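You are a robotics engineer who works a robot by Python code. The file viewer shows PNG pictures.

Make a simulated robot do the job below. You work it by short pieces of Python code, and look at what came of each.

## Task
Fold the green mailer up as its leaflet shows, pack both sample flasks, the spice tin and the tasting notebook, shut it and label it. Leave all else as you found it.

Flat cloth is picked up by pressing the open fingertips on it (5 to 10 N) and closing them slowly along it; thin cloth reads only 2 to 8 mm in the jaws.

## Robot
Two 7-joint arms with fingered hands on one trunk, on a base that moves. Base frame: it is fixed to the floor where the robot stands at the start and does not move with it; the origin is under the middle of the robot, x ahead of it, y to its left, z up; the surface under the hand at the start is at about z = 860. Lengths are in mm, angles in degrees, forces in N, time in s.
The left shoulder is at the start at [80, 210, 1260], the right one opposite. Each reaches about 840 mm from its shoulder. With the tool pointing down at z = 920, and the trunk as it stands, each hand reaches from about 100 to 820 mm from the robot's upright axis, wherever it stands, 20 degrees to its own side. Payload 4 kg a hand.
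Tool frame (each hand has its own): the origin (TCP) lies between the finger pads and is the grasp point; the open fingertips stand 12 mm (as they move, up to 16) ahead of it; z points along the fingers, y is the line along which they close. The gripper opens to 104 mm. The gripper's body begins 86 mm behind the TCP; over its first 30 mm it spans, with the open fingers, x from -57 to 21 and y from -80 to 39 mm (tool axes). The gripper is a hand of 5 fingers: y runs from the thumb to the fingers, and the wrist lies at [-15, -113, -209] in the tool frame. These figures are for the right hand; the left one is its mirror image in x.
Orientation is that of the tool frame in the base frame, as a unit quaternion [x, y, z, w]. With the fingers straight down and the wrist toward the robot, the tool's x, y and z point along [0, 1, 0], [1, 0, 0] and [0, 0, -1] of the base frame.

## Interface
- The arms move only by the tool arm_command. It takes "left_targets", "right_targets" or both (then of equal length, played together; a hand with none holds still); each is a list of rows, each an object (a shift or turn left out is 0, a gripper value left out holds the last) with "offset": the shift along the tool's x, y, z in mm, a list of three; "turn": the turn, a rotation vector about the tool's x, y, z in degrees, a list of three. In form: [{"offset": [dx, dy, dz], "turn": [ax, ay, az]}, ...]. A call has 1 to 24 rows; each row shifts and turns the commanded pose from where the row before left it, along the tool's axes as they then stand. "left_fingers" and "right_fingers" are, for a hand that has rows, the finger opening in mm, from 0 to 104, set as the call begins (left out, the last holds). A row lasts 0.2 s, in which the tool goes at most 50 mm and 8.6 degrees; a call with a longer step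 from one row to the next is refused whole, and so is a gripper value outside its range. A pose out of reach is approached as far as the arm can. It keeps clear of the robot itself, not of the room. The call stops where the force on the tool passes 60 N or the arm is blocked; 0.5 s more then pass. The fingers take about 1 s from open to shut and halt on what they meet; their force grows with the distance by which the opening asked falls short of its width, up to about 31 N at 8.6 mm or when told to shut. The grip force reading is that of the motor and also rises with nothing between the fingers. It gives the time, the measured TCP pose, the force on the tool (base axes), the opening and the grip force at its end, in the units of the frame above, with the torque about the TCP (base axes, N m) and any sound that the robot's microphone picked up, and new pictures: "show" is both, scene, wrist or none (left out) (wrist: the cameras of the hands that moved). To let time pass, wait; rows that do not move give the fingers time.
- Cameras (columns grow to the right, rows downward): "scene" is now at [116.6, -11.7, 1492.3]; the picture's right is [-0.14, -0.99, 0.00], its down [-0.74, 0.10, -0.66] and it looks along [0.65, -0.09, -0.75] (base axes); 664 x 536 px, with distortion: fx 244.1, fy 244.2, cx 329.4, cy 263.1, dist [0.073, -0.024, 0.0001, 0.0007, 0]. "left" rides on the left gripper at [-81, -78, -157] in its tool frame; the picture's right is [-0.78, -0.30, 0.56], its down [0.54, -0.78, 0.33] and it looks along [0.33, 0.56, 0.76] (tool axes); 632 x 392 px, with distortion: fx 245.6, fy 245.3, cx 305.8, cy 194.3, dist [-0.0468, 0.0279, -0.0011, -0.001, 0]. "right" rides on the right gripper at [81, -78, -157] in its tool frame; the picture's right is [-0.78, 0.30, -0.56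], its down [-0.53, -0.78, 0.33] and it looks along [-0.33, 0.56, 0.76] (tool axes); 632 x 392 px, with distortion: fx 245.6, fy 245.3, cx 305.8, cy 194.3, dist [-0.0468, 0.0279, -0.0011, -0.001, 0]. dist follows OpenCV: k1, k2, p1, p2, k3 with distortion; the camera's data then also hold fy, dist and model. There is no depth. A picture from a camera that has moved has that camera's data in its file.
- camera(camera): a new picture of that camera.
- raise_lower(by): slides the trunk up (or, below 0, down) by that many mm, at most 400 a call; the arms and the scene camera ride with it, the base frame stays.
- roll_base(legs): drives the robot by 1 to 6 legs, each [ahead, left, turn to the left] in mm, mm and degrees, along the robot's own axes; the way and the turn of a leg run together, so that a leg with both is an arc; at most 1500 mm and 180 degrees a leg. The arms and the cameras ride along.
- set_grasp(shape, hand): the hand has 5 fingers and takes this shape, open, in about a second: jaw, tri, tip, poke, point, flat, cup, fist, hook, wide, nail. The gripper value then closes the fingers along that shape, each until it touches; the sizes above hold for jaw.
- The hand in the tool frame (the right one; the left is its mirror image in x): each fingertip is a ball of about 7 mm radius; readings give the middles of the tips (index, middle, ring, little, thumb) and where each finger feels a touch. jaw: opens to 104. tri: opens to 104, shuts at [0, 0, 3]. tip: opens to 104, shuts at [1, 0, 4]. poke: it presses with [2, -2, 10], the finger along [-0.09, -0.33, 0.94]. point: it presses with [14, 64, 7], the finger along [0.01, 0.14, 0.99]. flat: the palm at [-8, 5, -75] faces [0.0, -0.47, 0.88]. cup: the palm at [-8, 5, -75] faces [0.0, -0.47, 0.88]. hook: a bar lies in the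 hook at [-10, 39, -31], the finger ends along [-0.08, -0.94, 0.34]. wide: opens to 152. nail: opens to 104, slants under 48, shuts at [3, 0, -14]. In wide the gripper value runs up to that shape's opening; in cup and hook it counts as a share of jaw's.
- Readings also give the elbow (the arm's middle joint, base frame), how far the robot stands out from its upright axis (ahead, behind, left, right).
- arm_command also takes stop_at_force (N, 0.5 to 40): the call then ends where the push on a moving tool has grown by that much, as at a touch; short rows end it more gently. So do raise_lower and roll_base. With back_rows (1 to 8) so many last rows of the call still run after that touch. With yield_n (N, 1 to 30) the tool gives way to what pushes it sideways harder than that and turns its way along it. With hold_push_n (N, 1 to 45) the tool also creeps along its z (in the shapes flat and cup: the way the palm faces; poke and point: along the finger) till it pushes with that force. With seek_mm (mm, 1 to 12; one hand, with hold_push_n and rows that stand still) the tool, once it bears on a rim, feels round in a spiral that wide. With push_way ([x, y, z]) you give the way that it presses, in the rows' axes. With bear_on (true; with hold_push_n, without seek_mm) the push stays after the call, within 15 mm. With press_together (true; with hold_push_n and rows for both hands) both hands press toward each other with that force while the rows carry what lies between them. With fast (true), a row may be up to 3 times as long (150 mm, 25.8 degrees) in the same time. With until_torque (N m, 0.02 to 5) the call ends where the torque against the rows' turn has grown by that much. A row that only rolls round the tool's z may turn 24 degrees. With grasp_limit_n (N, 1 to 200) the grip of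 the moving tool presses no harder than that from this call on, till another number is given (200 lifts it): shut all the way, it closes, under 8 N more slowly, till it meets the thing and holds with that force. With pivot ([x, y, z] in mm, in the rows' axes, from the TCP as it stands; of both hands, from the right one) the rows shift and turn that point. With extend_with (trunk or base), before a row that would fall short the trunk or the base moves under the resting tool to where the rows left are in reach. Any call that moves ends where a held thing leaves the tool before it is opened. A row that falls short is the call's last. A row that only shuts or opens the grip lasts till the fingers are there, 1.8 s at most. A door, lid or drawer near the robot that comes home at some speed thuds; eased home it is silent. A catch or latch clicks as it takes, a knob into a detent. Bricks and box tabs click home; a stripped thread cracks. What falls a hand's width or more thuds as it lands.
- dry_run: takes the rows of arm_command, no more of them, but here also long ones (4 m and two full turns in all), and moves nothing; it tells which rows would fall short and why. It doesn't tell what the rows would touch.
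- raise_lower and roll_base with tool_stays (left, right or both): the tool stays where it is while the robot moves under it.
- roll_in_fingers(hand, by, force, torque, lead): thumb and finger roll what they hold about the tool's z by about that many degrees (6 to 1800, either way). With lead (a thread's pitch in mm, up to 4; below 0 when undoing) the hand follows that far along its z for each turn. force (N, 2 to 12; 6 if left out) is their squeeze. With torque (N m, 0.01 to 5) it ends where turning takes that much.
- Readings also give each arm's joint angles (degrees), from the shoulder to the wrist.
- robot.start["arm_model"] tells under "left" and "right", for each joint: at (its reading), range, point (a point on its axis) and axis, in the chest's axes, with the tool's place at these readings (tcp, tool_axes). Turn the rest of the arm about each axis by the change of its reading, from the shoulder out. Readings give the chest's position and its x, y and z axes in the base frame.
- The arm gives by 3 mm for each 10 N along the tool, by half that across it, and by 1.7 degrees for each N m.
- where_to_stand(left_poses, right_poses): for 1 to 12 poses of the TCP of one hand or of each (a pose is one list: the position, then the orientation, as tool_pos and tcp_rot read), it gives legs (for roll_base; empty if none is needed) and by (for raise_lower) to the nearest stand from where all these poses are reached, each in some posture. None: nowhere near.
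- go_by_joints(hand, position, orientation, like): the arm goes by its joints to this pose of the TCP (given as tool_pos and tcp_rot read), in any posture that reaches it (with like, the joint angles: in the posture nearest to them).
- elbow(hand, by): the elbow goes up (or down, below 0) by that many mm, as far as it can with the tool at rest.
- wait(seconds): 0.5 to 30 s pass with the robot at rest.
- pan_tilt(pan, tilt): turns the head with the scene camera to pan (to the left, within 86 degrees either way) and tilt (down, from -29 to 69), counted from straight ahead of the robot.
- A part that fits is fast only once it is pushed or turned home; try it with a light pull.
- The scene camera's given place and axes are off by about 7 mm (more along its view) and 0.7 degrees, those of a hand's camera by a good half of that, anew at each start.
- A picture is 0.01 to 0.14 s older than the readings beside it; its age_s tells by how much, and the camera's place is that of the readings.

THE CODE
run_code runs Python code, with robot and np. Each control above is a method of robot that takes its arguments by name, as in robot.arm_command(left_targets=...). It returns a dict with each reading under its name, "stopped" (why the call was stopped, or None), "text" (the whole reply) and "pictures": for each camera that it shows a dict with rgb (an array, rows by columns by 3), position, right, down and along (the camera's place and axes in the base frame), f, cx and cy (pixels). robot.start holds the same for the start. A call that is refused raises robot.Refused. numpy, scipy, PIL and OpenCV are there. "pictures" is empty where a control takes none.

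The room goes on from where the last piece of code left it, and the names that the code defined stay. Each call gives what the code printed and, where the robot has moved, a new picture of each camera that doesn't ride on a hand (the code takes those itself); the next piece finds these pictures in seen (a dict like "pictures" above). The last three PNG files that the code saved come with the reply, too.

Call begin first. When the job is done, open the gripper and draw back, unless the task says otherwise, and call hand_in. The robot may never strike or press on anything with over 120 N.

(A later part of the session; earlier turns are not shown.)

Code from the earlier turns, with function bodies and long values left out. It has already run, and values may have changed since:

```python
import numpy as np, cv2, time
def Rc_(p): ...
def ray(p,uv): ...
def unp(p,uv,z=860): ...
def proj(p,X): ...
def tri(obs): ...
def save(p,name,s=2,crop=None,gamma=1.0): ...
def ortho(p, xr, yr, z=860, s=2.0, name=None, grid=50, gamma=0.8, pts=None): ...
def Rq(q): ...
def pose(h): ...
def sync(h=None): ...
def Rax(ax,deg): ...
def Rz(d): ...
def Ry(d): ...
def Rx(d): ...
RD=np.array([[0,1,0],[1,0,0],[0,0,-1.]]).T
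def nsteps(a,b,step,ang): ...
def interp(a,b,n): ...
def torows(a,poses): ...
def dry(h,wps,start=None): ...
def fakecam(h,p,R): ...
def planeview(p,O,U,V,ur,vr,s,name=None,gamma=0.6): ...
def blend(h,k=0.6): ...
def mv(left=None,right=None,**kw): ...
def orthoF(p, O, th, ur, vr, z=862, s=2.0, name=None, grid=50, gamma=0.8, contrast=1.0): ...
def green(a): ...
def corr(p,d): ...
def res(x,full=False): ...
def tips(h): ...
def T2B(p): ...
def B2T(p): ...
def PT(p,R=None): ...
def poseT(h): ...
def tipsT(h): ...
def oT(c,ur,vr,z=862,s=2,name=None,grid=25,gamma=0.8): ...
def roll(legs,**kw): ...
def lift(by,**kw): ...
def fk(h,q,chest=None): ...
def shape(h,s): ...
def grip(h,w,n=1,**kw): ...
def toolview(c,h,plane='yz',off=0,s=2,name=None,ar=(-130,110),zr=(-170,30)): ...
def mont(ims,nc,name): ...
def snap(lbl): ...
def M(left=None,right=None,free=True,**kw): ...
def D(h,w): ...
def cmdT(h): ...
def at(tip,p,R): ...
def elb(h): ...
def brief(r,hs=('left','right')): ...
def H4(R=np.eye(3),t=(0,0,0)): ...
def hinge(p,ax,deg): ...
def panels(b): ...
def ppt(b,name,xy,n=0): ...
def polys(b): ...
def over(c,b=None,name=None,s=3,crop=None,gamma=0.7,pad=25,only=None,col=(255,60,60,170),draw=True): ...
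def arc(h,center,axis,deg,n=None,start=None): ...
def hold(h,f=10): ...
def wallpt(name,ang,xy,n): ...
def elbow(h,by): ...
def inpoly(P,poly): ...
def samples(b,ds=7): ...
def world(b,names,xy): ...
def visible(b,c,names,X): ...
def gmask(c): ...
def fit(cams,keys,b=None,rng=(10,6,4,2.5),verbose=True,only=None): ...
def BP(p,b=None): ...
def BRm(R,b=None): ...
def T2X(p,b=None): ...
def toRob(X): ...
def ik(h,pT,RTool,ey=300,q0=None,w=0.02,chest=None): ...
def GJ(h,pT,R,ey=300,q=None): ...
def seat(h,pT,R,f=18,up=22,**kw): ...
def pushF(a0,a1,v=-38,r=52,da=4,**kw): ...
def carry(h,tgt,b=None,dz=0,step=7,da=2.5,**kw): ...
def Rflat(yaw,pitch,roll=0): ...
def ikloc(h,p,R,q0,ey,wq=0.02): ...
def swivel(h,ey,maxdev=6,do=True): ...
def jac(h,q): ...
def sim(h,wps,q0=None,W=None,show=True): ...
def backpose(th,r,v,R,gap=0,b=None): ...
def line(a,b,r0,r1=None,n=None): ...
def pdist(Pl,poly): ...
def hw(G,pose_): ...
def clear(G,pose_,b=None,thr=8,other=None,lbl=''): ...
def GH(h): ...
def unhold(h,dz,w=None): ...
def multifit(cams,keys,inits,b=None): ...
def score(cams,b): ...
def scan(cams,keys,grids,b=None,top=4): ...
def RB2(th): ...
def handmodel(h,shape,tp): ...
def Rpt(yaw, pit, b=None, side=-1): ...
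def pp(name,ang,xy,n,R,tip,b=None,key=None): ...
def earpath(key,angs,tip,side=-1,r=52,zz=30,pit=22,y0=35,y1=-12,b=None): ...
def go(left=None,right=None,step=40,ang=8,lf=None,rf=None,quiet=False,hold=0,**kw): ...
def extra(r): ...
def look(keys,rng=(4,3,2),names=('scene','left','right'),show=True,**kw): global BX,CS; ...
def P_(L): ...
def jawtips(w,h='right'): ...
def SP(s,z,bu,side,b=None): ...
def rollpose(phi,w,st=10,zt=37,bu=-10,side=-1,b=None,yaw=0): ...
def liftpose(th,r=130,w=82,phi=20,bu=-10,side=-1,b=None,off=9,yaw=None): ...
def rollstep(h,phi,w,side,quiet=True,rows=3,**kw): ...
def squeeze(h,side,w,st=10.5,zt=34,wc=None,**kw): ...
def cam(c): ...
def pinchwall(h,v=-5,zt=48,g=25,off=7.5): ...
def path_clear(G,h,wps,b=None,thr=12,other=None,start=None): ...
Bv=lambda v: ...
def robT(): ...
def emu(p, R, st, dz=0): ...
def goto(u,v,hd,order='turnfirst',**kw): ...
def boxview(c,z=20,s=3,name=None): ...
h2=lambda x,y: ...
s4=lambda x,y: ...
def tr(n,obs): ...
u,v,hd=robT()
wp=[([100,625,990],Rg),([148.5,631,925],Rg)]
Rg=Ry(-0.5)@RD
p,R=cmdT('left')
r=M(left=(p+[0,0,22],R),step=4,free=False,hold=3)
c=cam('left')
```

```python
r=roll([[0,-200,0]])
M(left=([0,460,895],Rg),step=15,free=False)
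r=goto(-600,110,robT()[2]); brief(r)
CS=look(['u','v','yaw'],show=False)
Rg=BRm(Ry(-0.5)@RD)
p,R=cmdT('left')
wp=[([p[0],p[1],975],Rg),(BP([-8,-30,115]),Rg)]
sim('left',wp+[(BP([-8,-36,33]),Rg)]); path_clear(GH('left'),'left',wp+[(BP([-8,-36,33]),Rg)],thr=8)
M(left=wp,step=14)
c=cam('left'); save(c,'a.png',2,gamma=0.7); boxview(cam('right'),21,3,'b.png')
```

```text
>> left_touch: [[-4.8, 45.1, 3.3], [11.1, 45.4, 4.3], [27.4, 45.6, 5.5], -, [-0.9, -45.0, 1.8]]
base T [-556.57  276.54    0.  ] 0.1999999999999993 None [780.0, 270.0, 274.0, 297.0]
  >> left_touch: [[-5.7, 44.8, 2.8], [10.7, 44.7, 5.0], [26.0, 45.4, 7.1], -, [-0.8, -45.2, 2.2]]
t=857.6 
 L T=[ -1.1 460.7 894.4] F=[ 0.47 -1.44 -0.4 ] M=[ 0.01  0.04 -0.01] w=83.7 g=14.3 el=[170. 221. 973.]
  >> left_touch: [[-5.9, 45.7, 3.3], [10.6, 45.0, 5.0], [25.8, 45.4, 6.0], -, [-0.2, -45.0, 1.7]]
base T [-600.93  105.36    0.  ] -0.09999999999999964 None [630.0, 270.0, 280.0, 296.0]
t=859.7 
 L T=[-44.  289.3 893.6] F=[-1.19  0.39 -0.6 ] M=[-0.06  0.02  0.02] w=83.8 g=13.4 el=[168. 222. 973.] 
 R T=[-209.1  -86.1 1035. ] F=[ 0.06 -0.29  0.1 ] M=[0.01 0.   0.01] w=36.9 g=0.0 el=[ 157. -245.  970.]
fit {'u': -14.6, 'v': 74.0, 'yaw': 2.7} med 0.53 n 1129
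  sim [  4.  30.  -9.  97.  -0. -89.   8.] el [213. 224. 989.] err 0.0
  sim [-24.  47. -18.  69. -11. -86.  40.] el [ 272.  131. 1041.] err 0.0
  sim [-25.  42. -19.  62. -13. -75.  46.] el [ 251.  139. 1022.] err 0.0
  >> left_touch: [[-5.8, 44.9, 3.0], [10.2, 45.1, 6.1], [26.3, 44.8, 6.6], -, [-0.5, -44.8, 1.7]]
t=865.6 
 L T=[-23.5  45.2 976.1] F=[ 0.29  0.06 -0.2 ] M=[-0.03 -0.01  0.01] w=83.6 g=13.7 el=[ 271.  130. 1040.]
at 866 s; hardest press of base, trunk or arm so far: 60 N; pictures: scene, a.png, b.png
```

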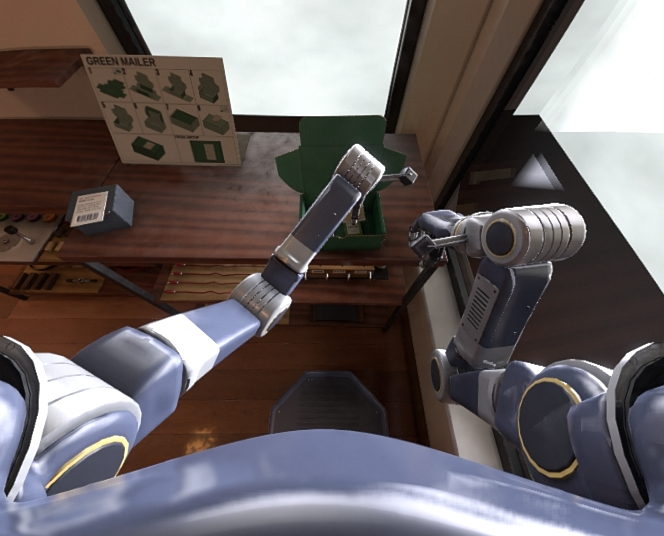

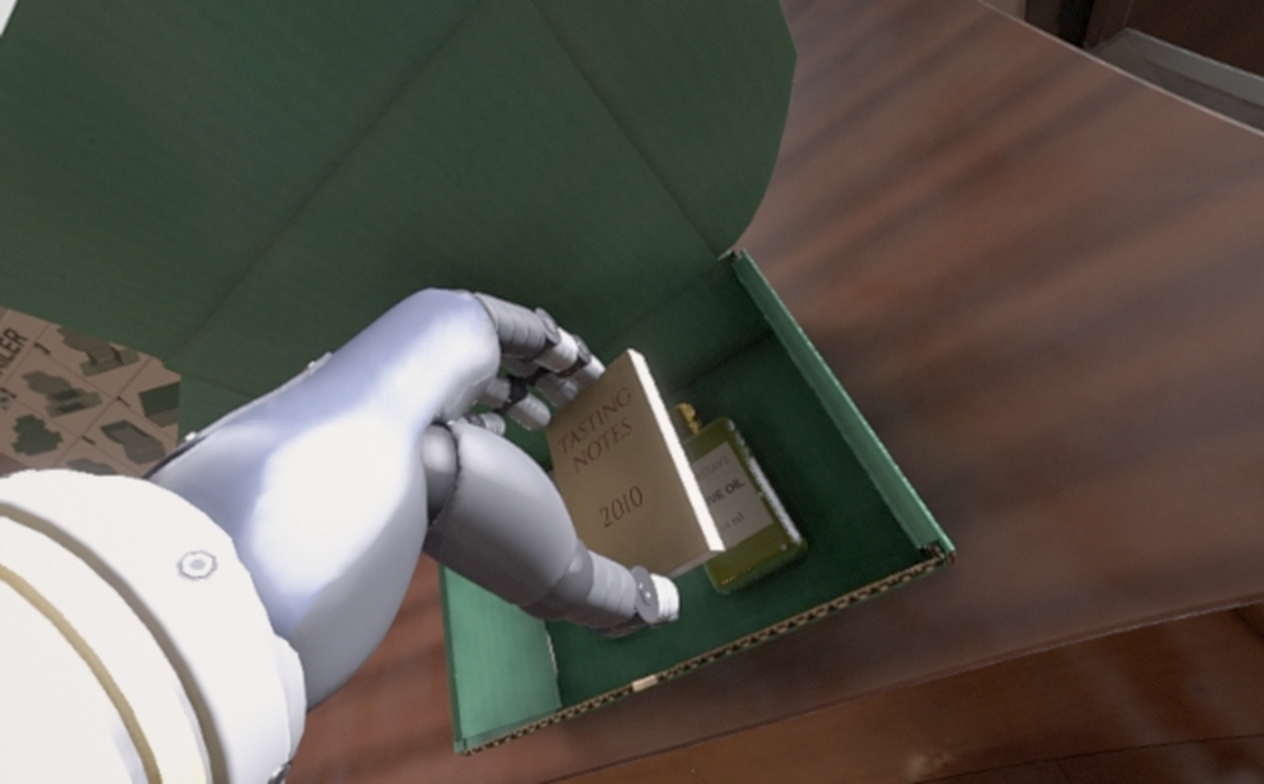

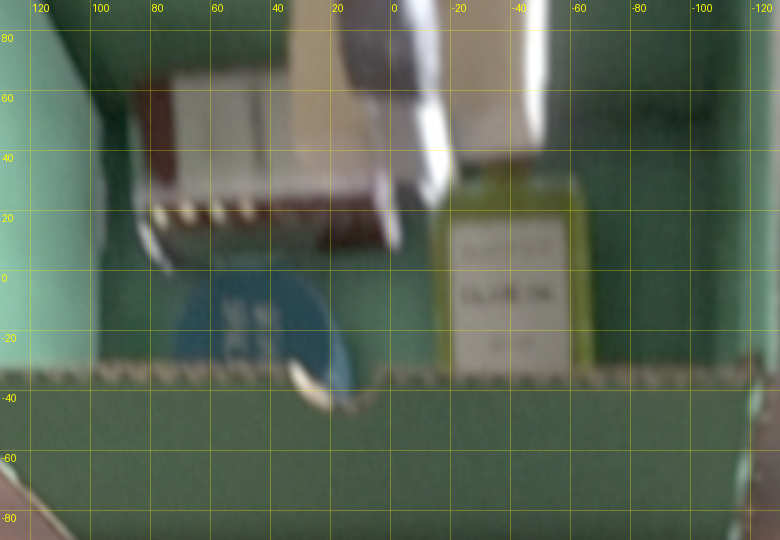

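```python
r=M(left=[(BP([-6,-39,105]),Rg),(BP([-6,-39,46]),Rg)],step=12,stop_at_force=3)
if not r['stopped']:
    r=M(left=(BP([-6,-39,27]),Rg),step=2,stop_at_force=1.5)
print(T2X(poseT('left')[0]))
if r['stopped'] and T2X(poseT('left')[0])[2]<38:
    grip('left',97,n=4)
    p,R=cmdT('left'); M(left=[(p+[0,0,30],R),(BP([-8,-30,115]),Rg)],step=12); M(left=([-130,200,1020],RD),lf=36)
CS=look(['u','v','yaw','lid'],show=False)
save(CS[1],'a.png',2,gamma=0.7); boxview(CS[0],25,3,'b.png')
```

```text
>> left_touch: [[-5.9, 44.5, 3.0], [10.1, 44.9, 5.0], [25.7, 44.9, 6.9], -, [-0.1, -45.0, 1.6]]
t=869.0 
 L T=[-18.5  34.7 904.8] F=[ 1.09 -0.41 -0.5 ] M=[0.   0.03 0.02] w=83.6 g=14.0 el=[ 251.  134. 1025.]
  >> left_touch: [[-5.7, 45.8, 3.2], [10.8, 44.4, 4.7], [26.5, 45.1, 7.6], -, [0.1, -45.1, 1.8]]
t=870.8 STOP:stopped in row 7 (left hand): the force on the tool changed by as much as was asked; the commanded pose now li 
 L T=[-18.7  35.8 898.2] F=[-0.51  0.01  0.1 ] M=[ 0.03 -0.03 -0.02] w=83.7 g=13.7 el=[ 251.  136. 1023.]
[ -5.9  -37.99  38.2 ]
fit {'u': -13.5, 'v': 73.6, 'yaw': 2.4, 'lid': 0.1} med 0.56 n 1055
at 871 s; hardest press of base, trunk or arm so far: 60 N; pictures: scene, a.png, b.png
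```

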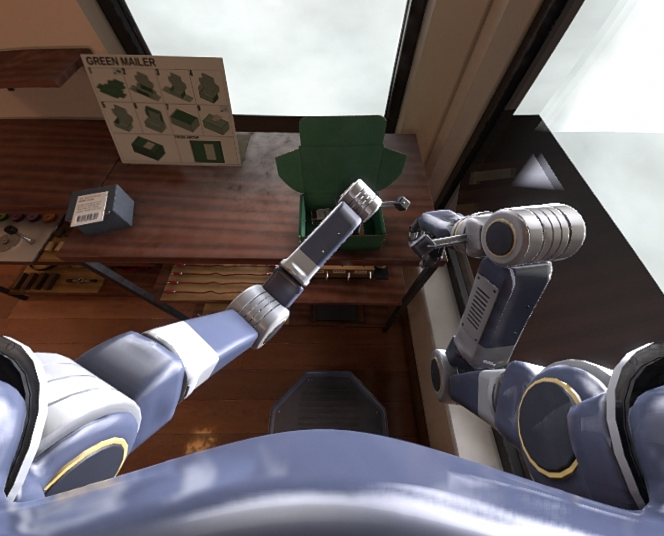

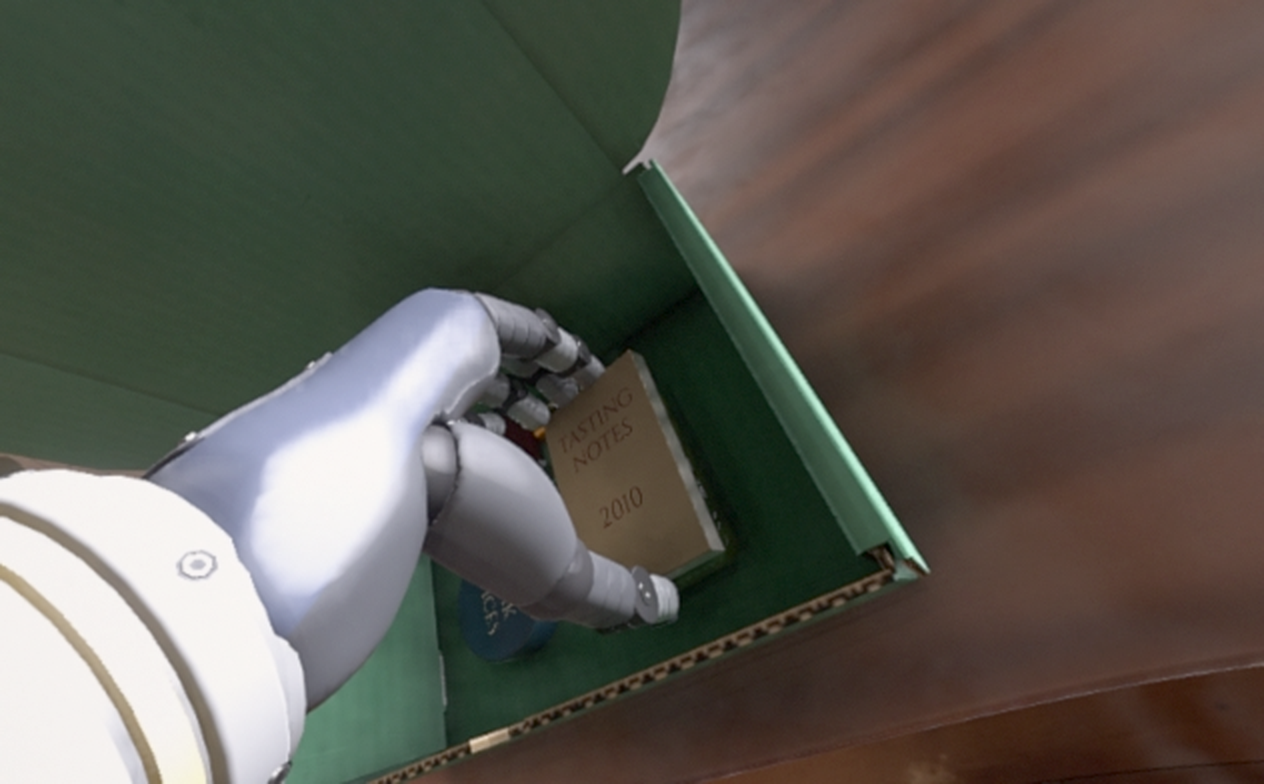

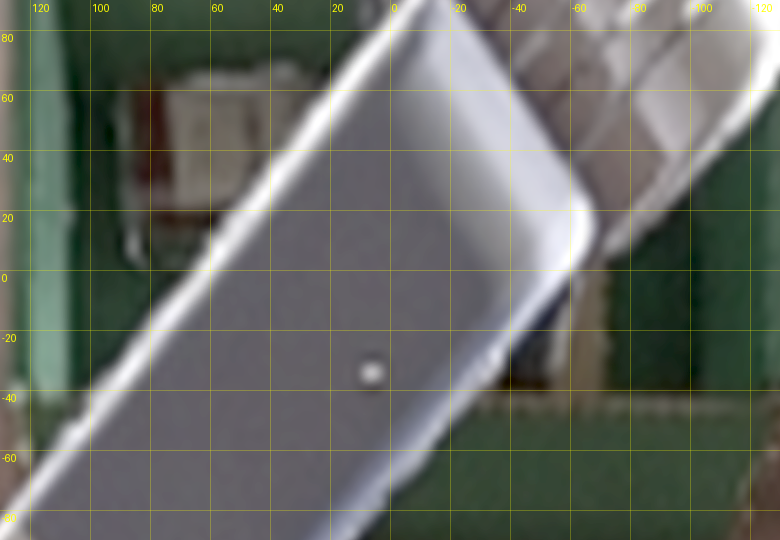

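```python
p,R=cmdT('left'); r=M(left=(p+[0,0,-2.5],R),step=1,free=False,hold=1)
grip('left',97,n=4)
p,R=cmdT('left'); M(left=[(p+[0,0,30],R),(BP([-8,-30,115]),Rg)],step=12)
c=cam('left'); save(c,'a.png',2,gamma=0.7)
M(left=([-130,230,1020],RD),lf=36)
CS=look(['u','v','yaw','lid'],show=False)
save(CS[1],'c.png',2,gamma=0.7); boxview(CS[0],25,3,'b.png')
```

```text
>> left_touch: [[-5.9, 45.2, 3.0], [11.5, 45.5, 5.4], [26.8, 46.1, 6.0], -, [0.5, -44.8, 1.4]]
t=871.7 
 L T=[-18.9  34.1 897.9] F=[-0.05 -0.82  2.2 ] M=[ 0.08 -0.09 -0.01] w=83.7 g=14.2 el=[ 250.  137. 1022.]
t=875.4 
 L T=[-19.8  42.7 975.9] F=[-0.35  0.24  0.2 ] M=[-0.    0.01  0.01] w=97.1 g=0.0 el=[ 270.  126. 1041.]
t=877.1 
 L T=[-129.6  228.7 1019.8] F=[-0.33  0.14 -0.3 ] M=[0.06 0.03 0.  ] w=34.7 g=0.1 el=[198. 203. 982.]
fit {'u': -14.0, 'v': 73.0, 'yaw': 2.3, 'lid': -0.1} med 0.56 n 1358
at 877 s; hardest press of base, trunk or arm so far: 60 N; pictures: scene, a.png, c.png, b.png
```

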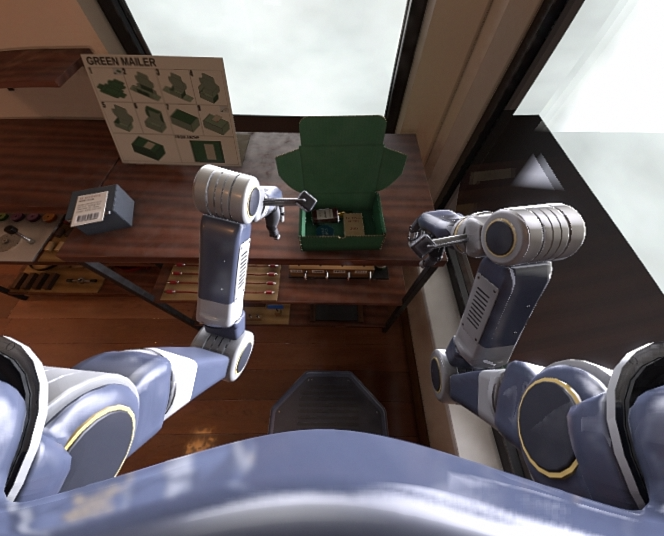

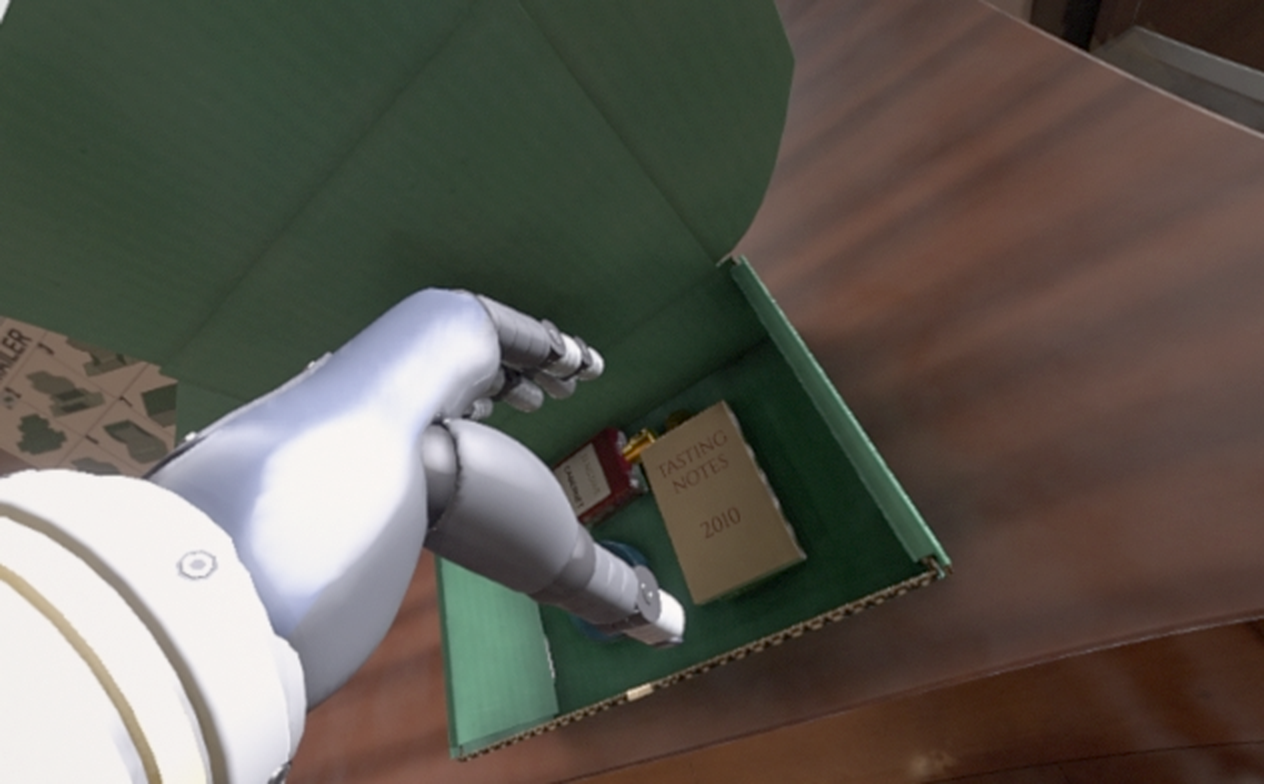

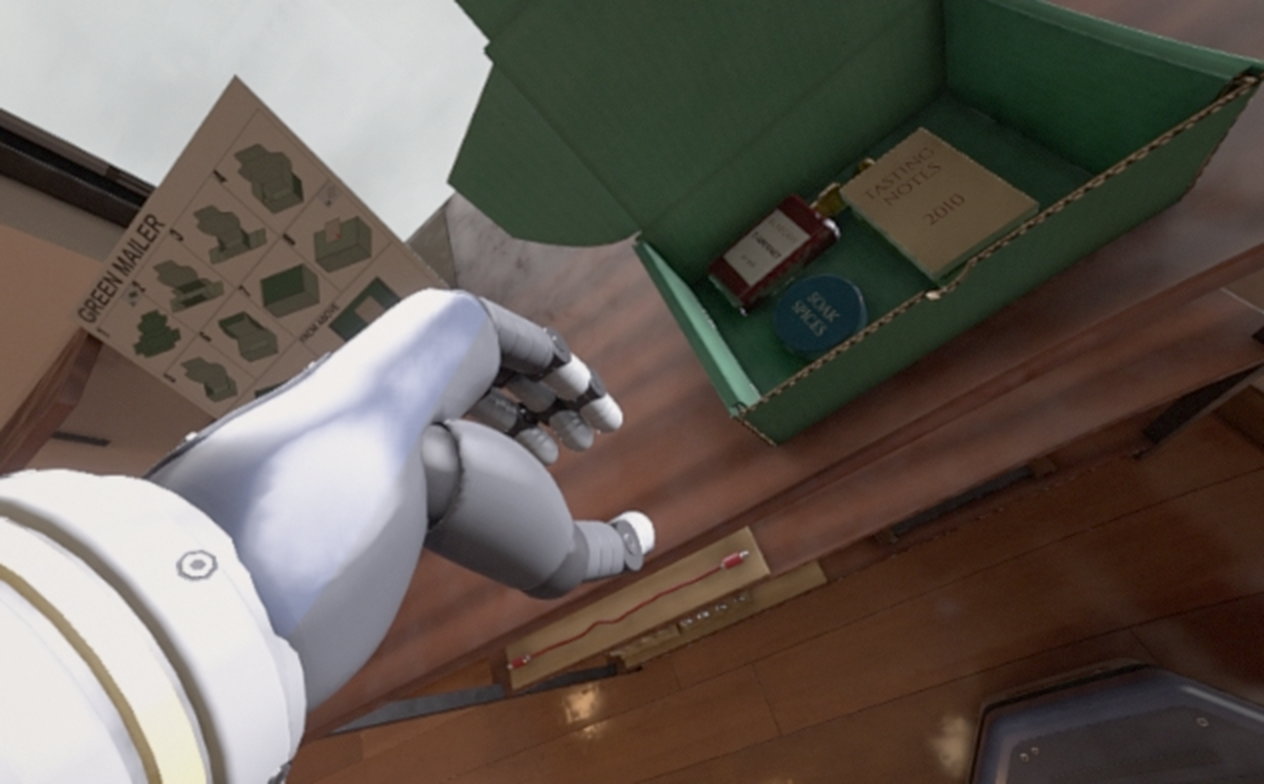

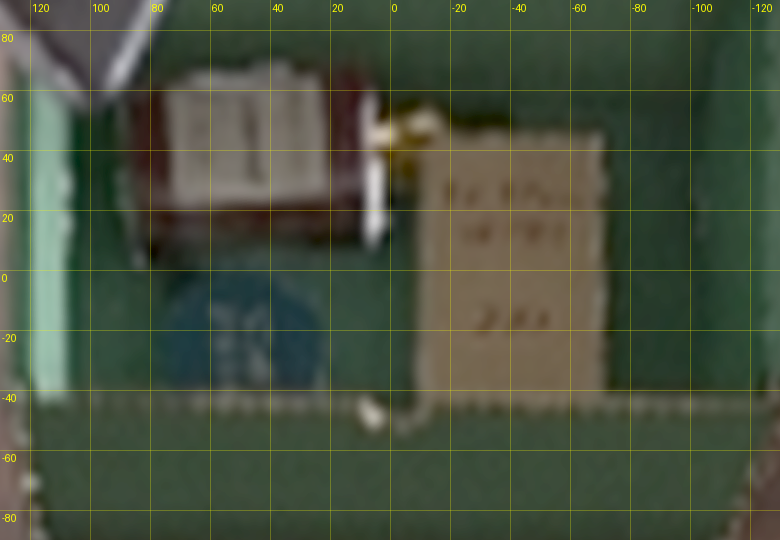

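```python
M(left=(BP([-75,12,125]),BRm(Rz(-7.5)@RD)),lf=36)
pinchwall('left',v=12,zt=54)
r=carry('left',(-14,280,0))
grip('left',36,n=3)
p,R=cmdT('left'); M(left=[(p+[0,0,60],R),([-170,330,1030],RD)])
r=goto(-620,280,0)
BX=scan([cam('scene'),cam('left'),cam('right')],['u','v','yaw'],[np.arange(-26,0,6),np.arange(262,292,6),np.arange(-8,9,2)])
CS=look(['u','v','yaw','F','B','lid'])
```

```text
t=878.5 
 L T=[-91.3  78.2 985. ] F=[ 0.07  0.72 -0.3 ] M=[ 0.    0.   -0.02] w=34.4 g=0.0 el=[ 232.  157. 1005.]
  >> left_touch: [[-6.9, 0.7, 3.5], [9.9, -1.7, 3.1], [26.2, -3.6, -0.2], -, [-0.9, -2.9, 1.6]]
t=883.6 
 L T=[-89.4  82.6 914.8] F=[-0.17  0.14 -0.05] M=[-0.04 -0.02 -0.01] w=0.2 g=25.0 el=[197. 175. 983.]
  >> left_touch: [[-5.0, -0.2, 3.9], [10.5, -2.0, 2.6], [26.7, -3.9, -0.3], -, [1.1, -3.7, 1.9]]
t=891.0 
 L T=[-86.8 293.1 917. ] F=[-1.01 -0.6   0.3 ] M=[-0.07  0.04 -0.08] w=0.2 g=24.6 el=[147. 214. 966.]
t=894.3 
 L T=[-168.6  334.9 1032. ] F=[-0.8  -0.05  0.3 ] M=[0.02 0.01 0.  ] w=35.7 g=0.1 el=[173. 225. 973.]
base T [-621.11  276.77    0.  ] -0.09999999999999964 None [493.0, 270.0, 292.0, 295.0]
[(700, [-14.0, 280.0, -2.0]), (699, [-8.0, 280.0, -2.0]), (695, [-8.0, 280.0, 0.0]), (695, [-14.0, 280.0, 0.0])]
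fit {'u': -10.3, 'v': 280.1, 'yaw': -1.0, 'F': 84.1, 'B': 86.5, 'lid': 1.3} med 0.5 n 1279
at 896 s; hardest press of base, trunk or arm so far: 60 N; pictures: scene, a.png, b.png, c.png
```

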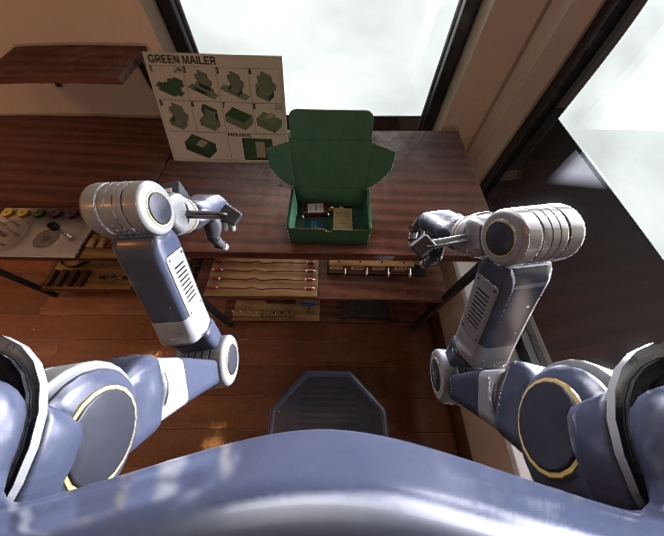

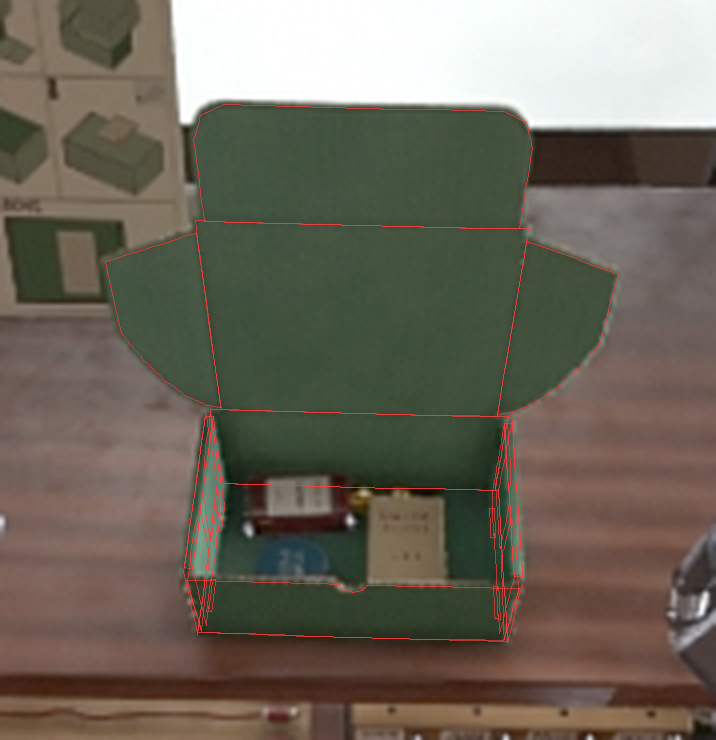

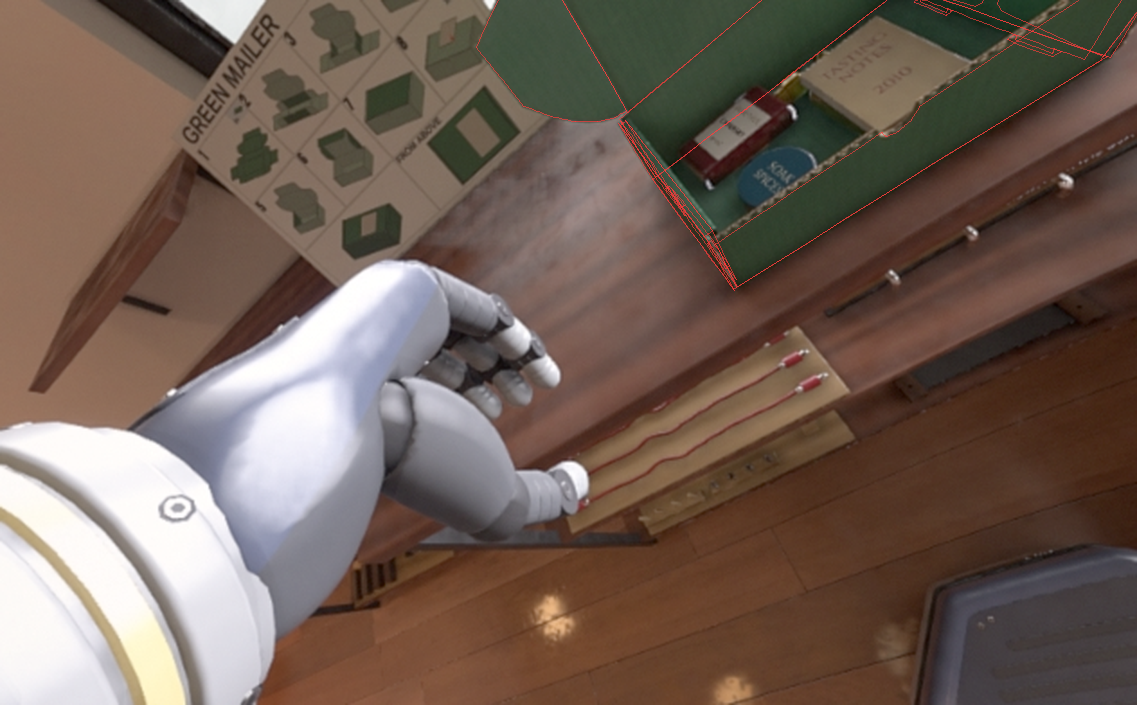

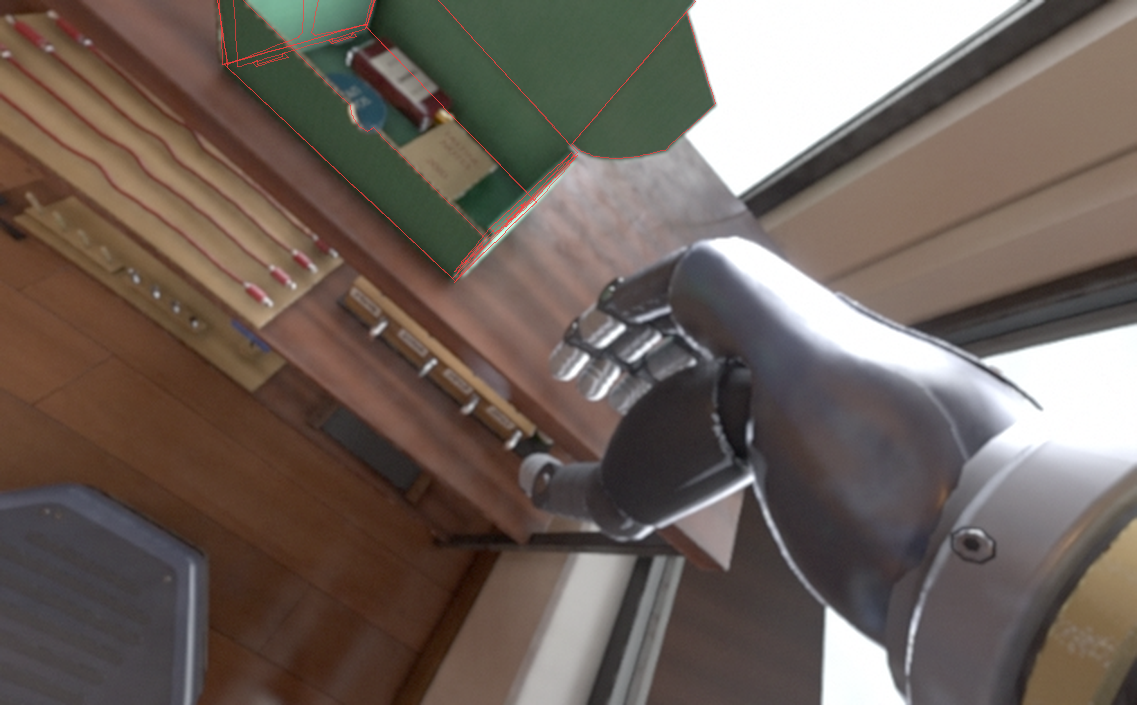

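```python
lift(180)
def tuckpose(th,r=58,v=-10,pit=None,b=None,h='right'):
    bb=dict(b or BX,tuck=th)
    if pit is None: pit=np.interp(th,[0,40,70,102],[8,44,66,86])
    R=BRm(Ry(-pit)@Rz(7.5 if h=='right' else -7.5)@RD,bb)
    return at([0,0,3.5],ppt(bb,'tuck',(301+r,v)),R),bb
ths=[0,8,16,25,35,45,55,66,78,90,100]
TP=[tuckpose(t) for t in ths]
G0r=handmodel('right','jaw',jawtips(0))
for t,(w,b) in zip(ths,TP): clear(G0r,w,b,thr=15,lbl=f'{t} {T2X(w[0]).round()}')
w0=TP[0][0]
ap=[([-150,200,1215],w0[1]),(w0[0]+[0,0,55],w0[1])]
print(cmdT('right')[0])
sim('right',ap+P_(TP)[::2])
M(right=ap,rf=34)
CS=look(['u','v','yaw','B','lid','tuck'])
```

```text
[-11.1, 70.7, 1437.2] [-814.0, 26.0] None
0 [ 89. -10. 287.] index-tuck:-2 middle-tuck:0 ring-tuck:2 little-tuck:6 thumb-tuck:-1
8 [ 80. -10. 287.] index-tuck:-2 middle-tuck:0 ring-tuck:2 little-tuck:6 thumb-tuck:-1
16 [ 72. -10. 285.] index-tuck:-2 middle-tuck:0 ring-tuck:2 little-tuck:6 thumb-tuck:-1
25 [ 63. -10. 282.] index-tuck:-2 middle-tuck:0 ring-tuck:2 little-tuck:6 thumb-tuck:-1
35 [ 53. -10. 277.] index-tuck:-2 middle-tuck:0 ring-tuck:2 little-tuck:6 thumb-tuck:-1
45 [ 45. -10. 270.] index-tuck:-2 middle-tuck:0 ring-tuck:3 little-tuck:7 thumb-tuck:-1
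55 [ 38. -10. 263.] index-tuck:-2 middle-tuck:0 ring-tuck:3 little-tuck:7 thumb-tuck:-1
66 [ 32. -10. 253.] index-tuck:-2 middle-tuck:0 ring-tuck:3 little-tuck:8 thumb-tuck:-1
78 [ 27. -10. 241.] index-tuck:-2 middle-tuck:0 ring-tuck:3 little-tuck:8 thumb-tuck:-1
90 [ 25. -10. 228.] index-tuck:-2 middle-tuck:-0 ring-tuck:3 little-tuck:9 thumb-tuck:-1
100 [ 26. -10. 218.] index-tuck:-2 middle-tuck:-0 ring-tuck:3 little-tuck:10 thumb-tuck:-2
[-228.05   86.22 1214.3 ]
  sim [   2.   27.  -29.  119.   -4. -101.   20.] el [ 204. -223. 1162.] err 0.0
  sim [ -9.  59. -24.  56.   4. -70.  23.] el [ 329. -179. 1267.] err 0.0
  sim [ -9.  54. -25.  54.   2. -63.  25.] el [ 315. -182. 1247.] err 0.0
  sim [ -6.  41. -29.  68. -13. -54.  33.] el [ 268. -199. 1200.] err 0.0
  sim [ -5.  28. -31.  74. -41. -39.  52.] el [ 209. -207. 1164.] err 0.0
  sim [ -5.  20. -32.  69. -88. -33.  93.] el [ 172. -212. 1150.] err 0.0
  sim [  -3.   22.  -44.   52. -119.  -52.  129.] el [ 184. -217. 1154.] err 0.0
  sim [ -19.   34.  -45.   17. -121.  -80.  149.] el [ 235. -173. 1180.] err 0.2
t=902.0 
 R T=[  80.7  268.1 1203.2] F=[ 1.1  0.1 -0.1] M=[-0.01  0.03  0.05] w=35.0 g=0.0 el=[ 329. -180. 1269.]
fit {'u': -9.9, 'v': 280.3, 'yaw': -0.9, 'B': 87.8, 'lid': -0.4, 'tuck': 0.1} med 0.46 n 1542
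at 902 s; hardest press of base, trunk or arm so far: 60 N; pictures: scene, a.png, b.png, c.png
```

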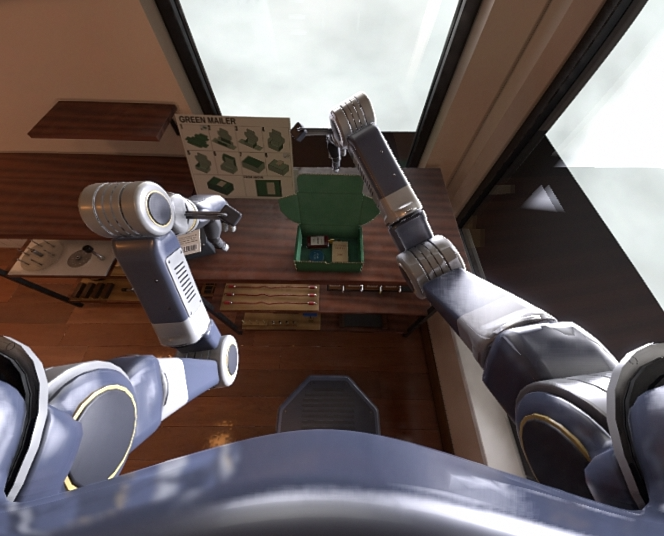

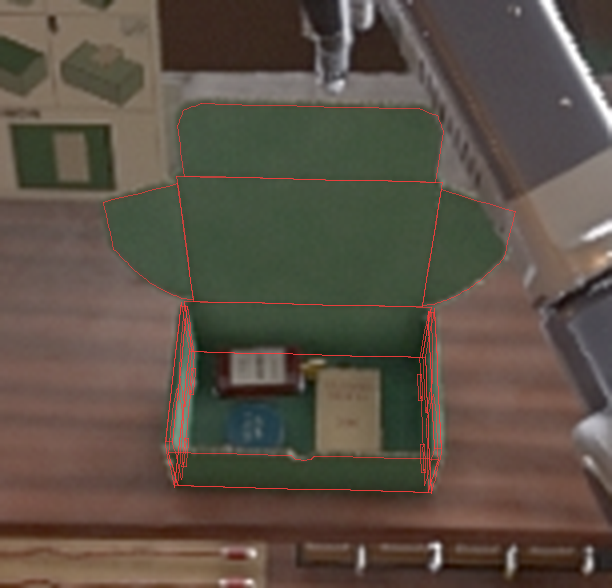

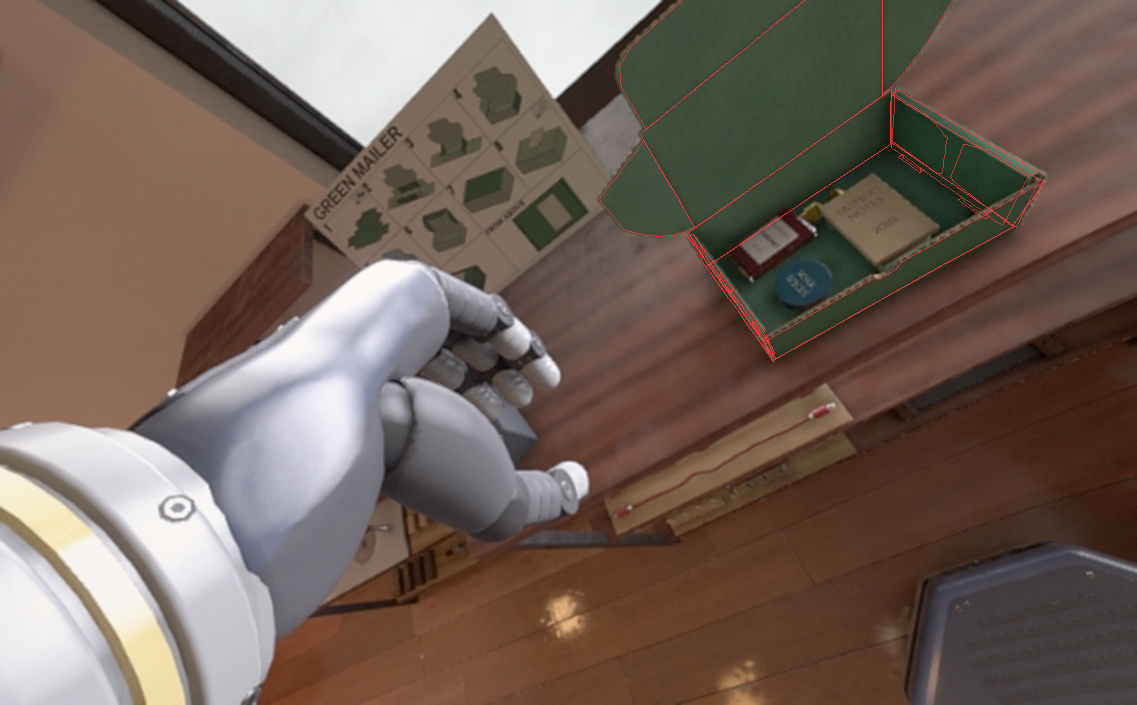

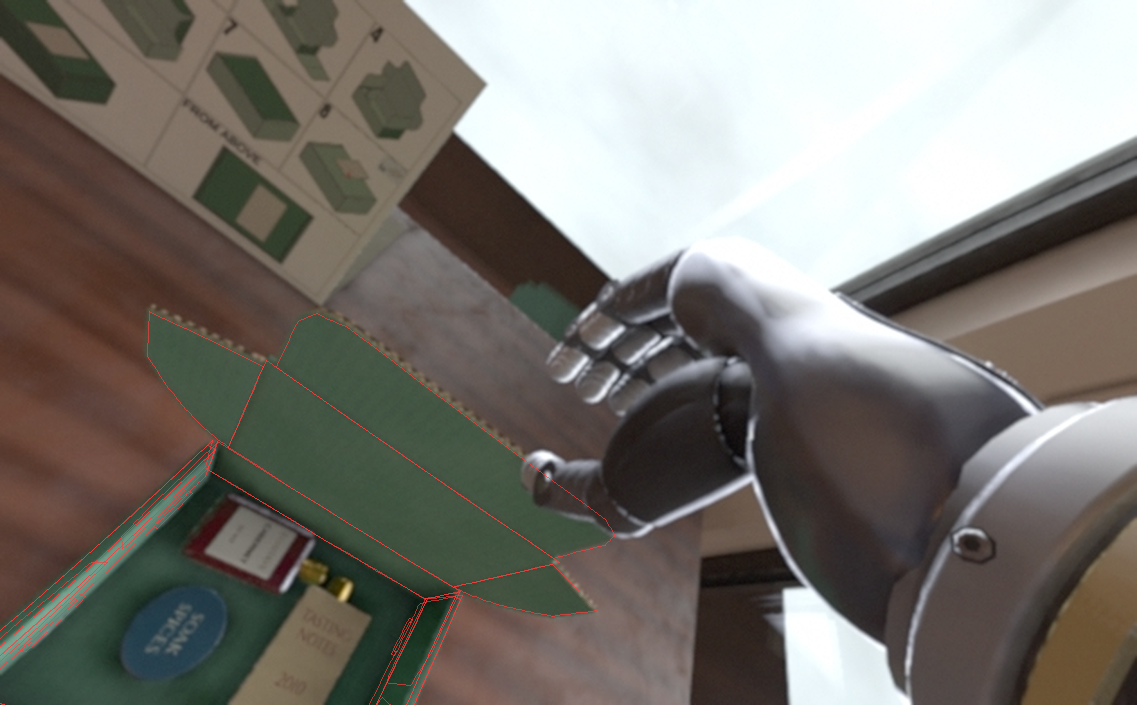

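```python
lift(-85,tool_stays='right')
TP=[tuckpose(t) for t in ths]; w0=TP[0][0]
sim('right',P_(TP)[::2])
M(right=(w0[0]+[-4,0,35],w0[1]),quiet=True)
r=M(right=w0,step=10,stop_at_force=3)
r=grip('right',0,n=4,grasp_limit_n=18); brief(r,['right'])
r=M(right=P_(TP)[1:6],free=False,step=4,ang=3,hold=1)
BX['tuck']=45
CS=look(['u','v','yaw','B','lid','tuck'])
```

```text
[-10.3, 71.4, 1353.4] [-729.0, 111.0] None
  sim [ -9.  62. -24.  57.   5. -74.  22.] el [ 338. -177. 1195.] err 0.0
  sim [ -6.  49. -28.  74.  -7. -66.  28.] el [ 298. -195. 1143.] err 0.0
  sim [ -4.  34. -33.  84. -28. -50.  39.] el [ 240. -209. 1097.] err 0.0
  sim [ -4.  23. -33.  83. -63. -35.  65.] el [ 187. -212. 1071.] err 0.0
  sim [   0.   20.  -41.   71. -111.  -40.  112.] el [ 170. -222. 1066.] err 0.0
  sim [  -1.   25.  -48.   51. -127.  -62.  134.] el [ 200. -220. 1076.] err 0.0
t=907.0 
 R T=[  78.2  268.8 1147.9] F=[-0.41  0.02  0.  ] M=[0.02 0.01 0.  ] w=35.0 g=0.2 el=[ 337. -180. 1194.]
  >> right_touch: [[6.9, 0.3, 3.6], [-11.0, -2.5, 2.8], [-28.0, -4.4, 0.6], -, [-0.3, -3.6, 2.1]]
t=909.4 
 R T=[  77.5  268.9 1147.8] F=[ 0.14  0.07 -0.03] M=[0.02 0.02 0.08] w=0.0 g=18.0 el=[ 337. -180. 1194.]
  >> right_touch: [[12.5, 0.5, 3.3], [-9.6, -0.6, 2.1], [-26.9, -1.2, -0.4], [-41.9, -1.6, -8.3], [1.0, -3.4, 4.1]]
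t=912.9 
 R T=[  30.5  269.  1138.4] F=[-1.79 -1.86 12.3 ] M=[-0.03  0.07 -0.05] w=0.0 g=18.1 el=[ 208. -210. 1083.]
fit {'u': -10.9, 'v': 279.5, 'yaw': -0.4, 'B': 85.4, 'lid': 11.4, 'tuck': 20.8} med 0.51 n 1012
at 913 s; hardest press of base, trunk or arm so far: 60 N; pictures: scene, a.png, b.png, c.png
```

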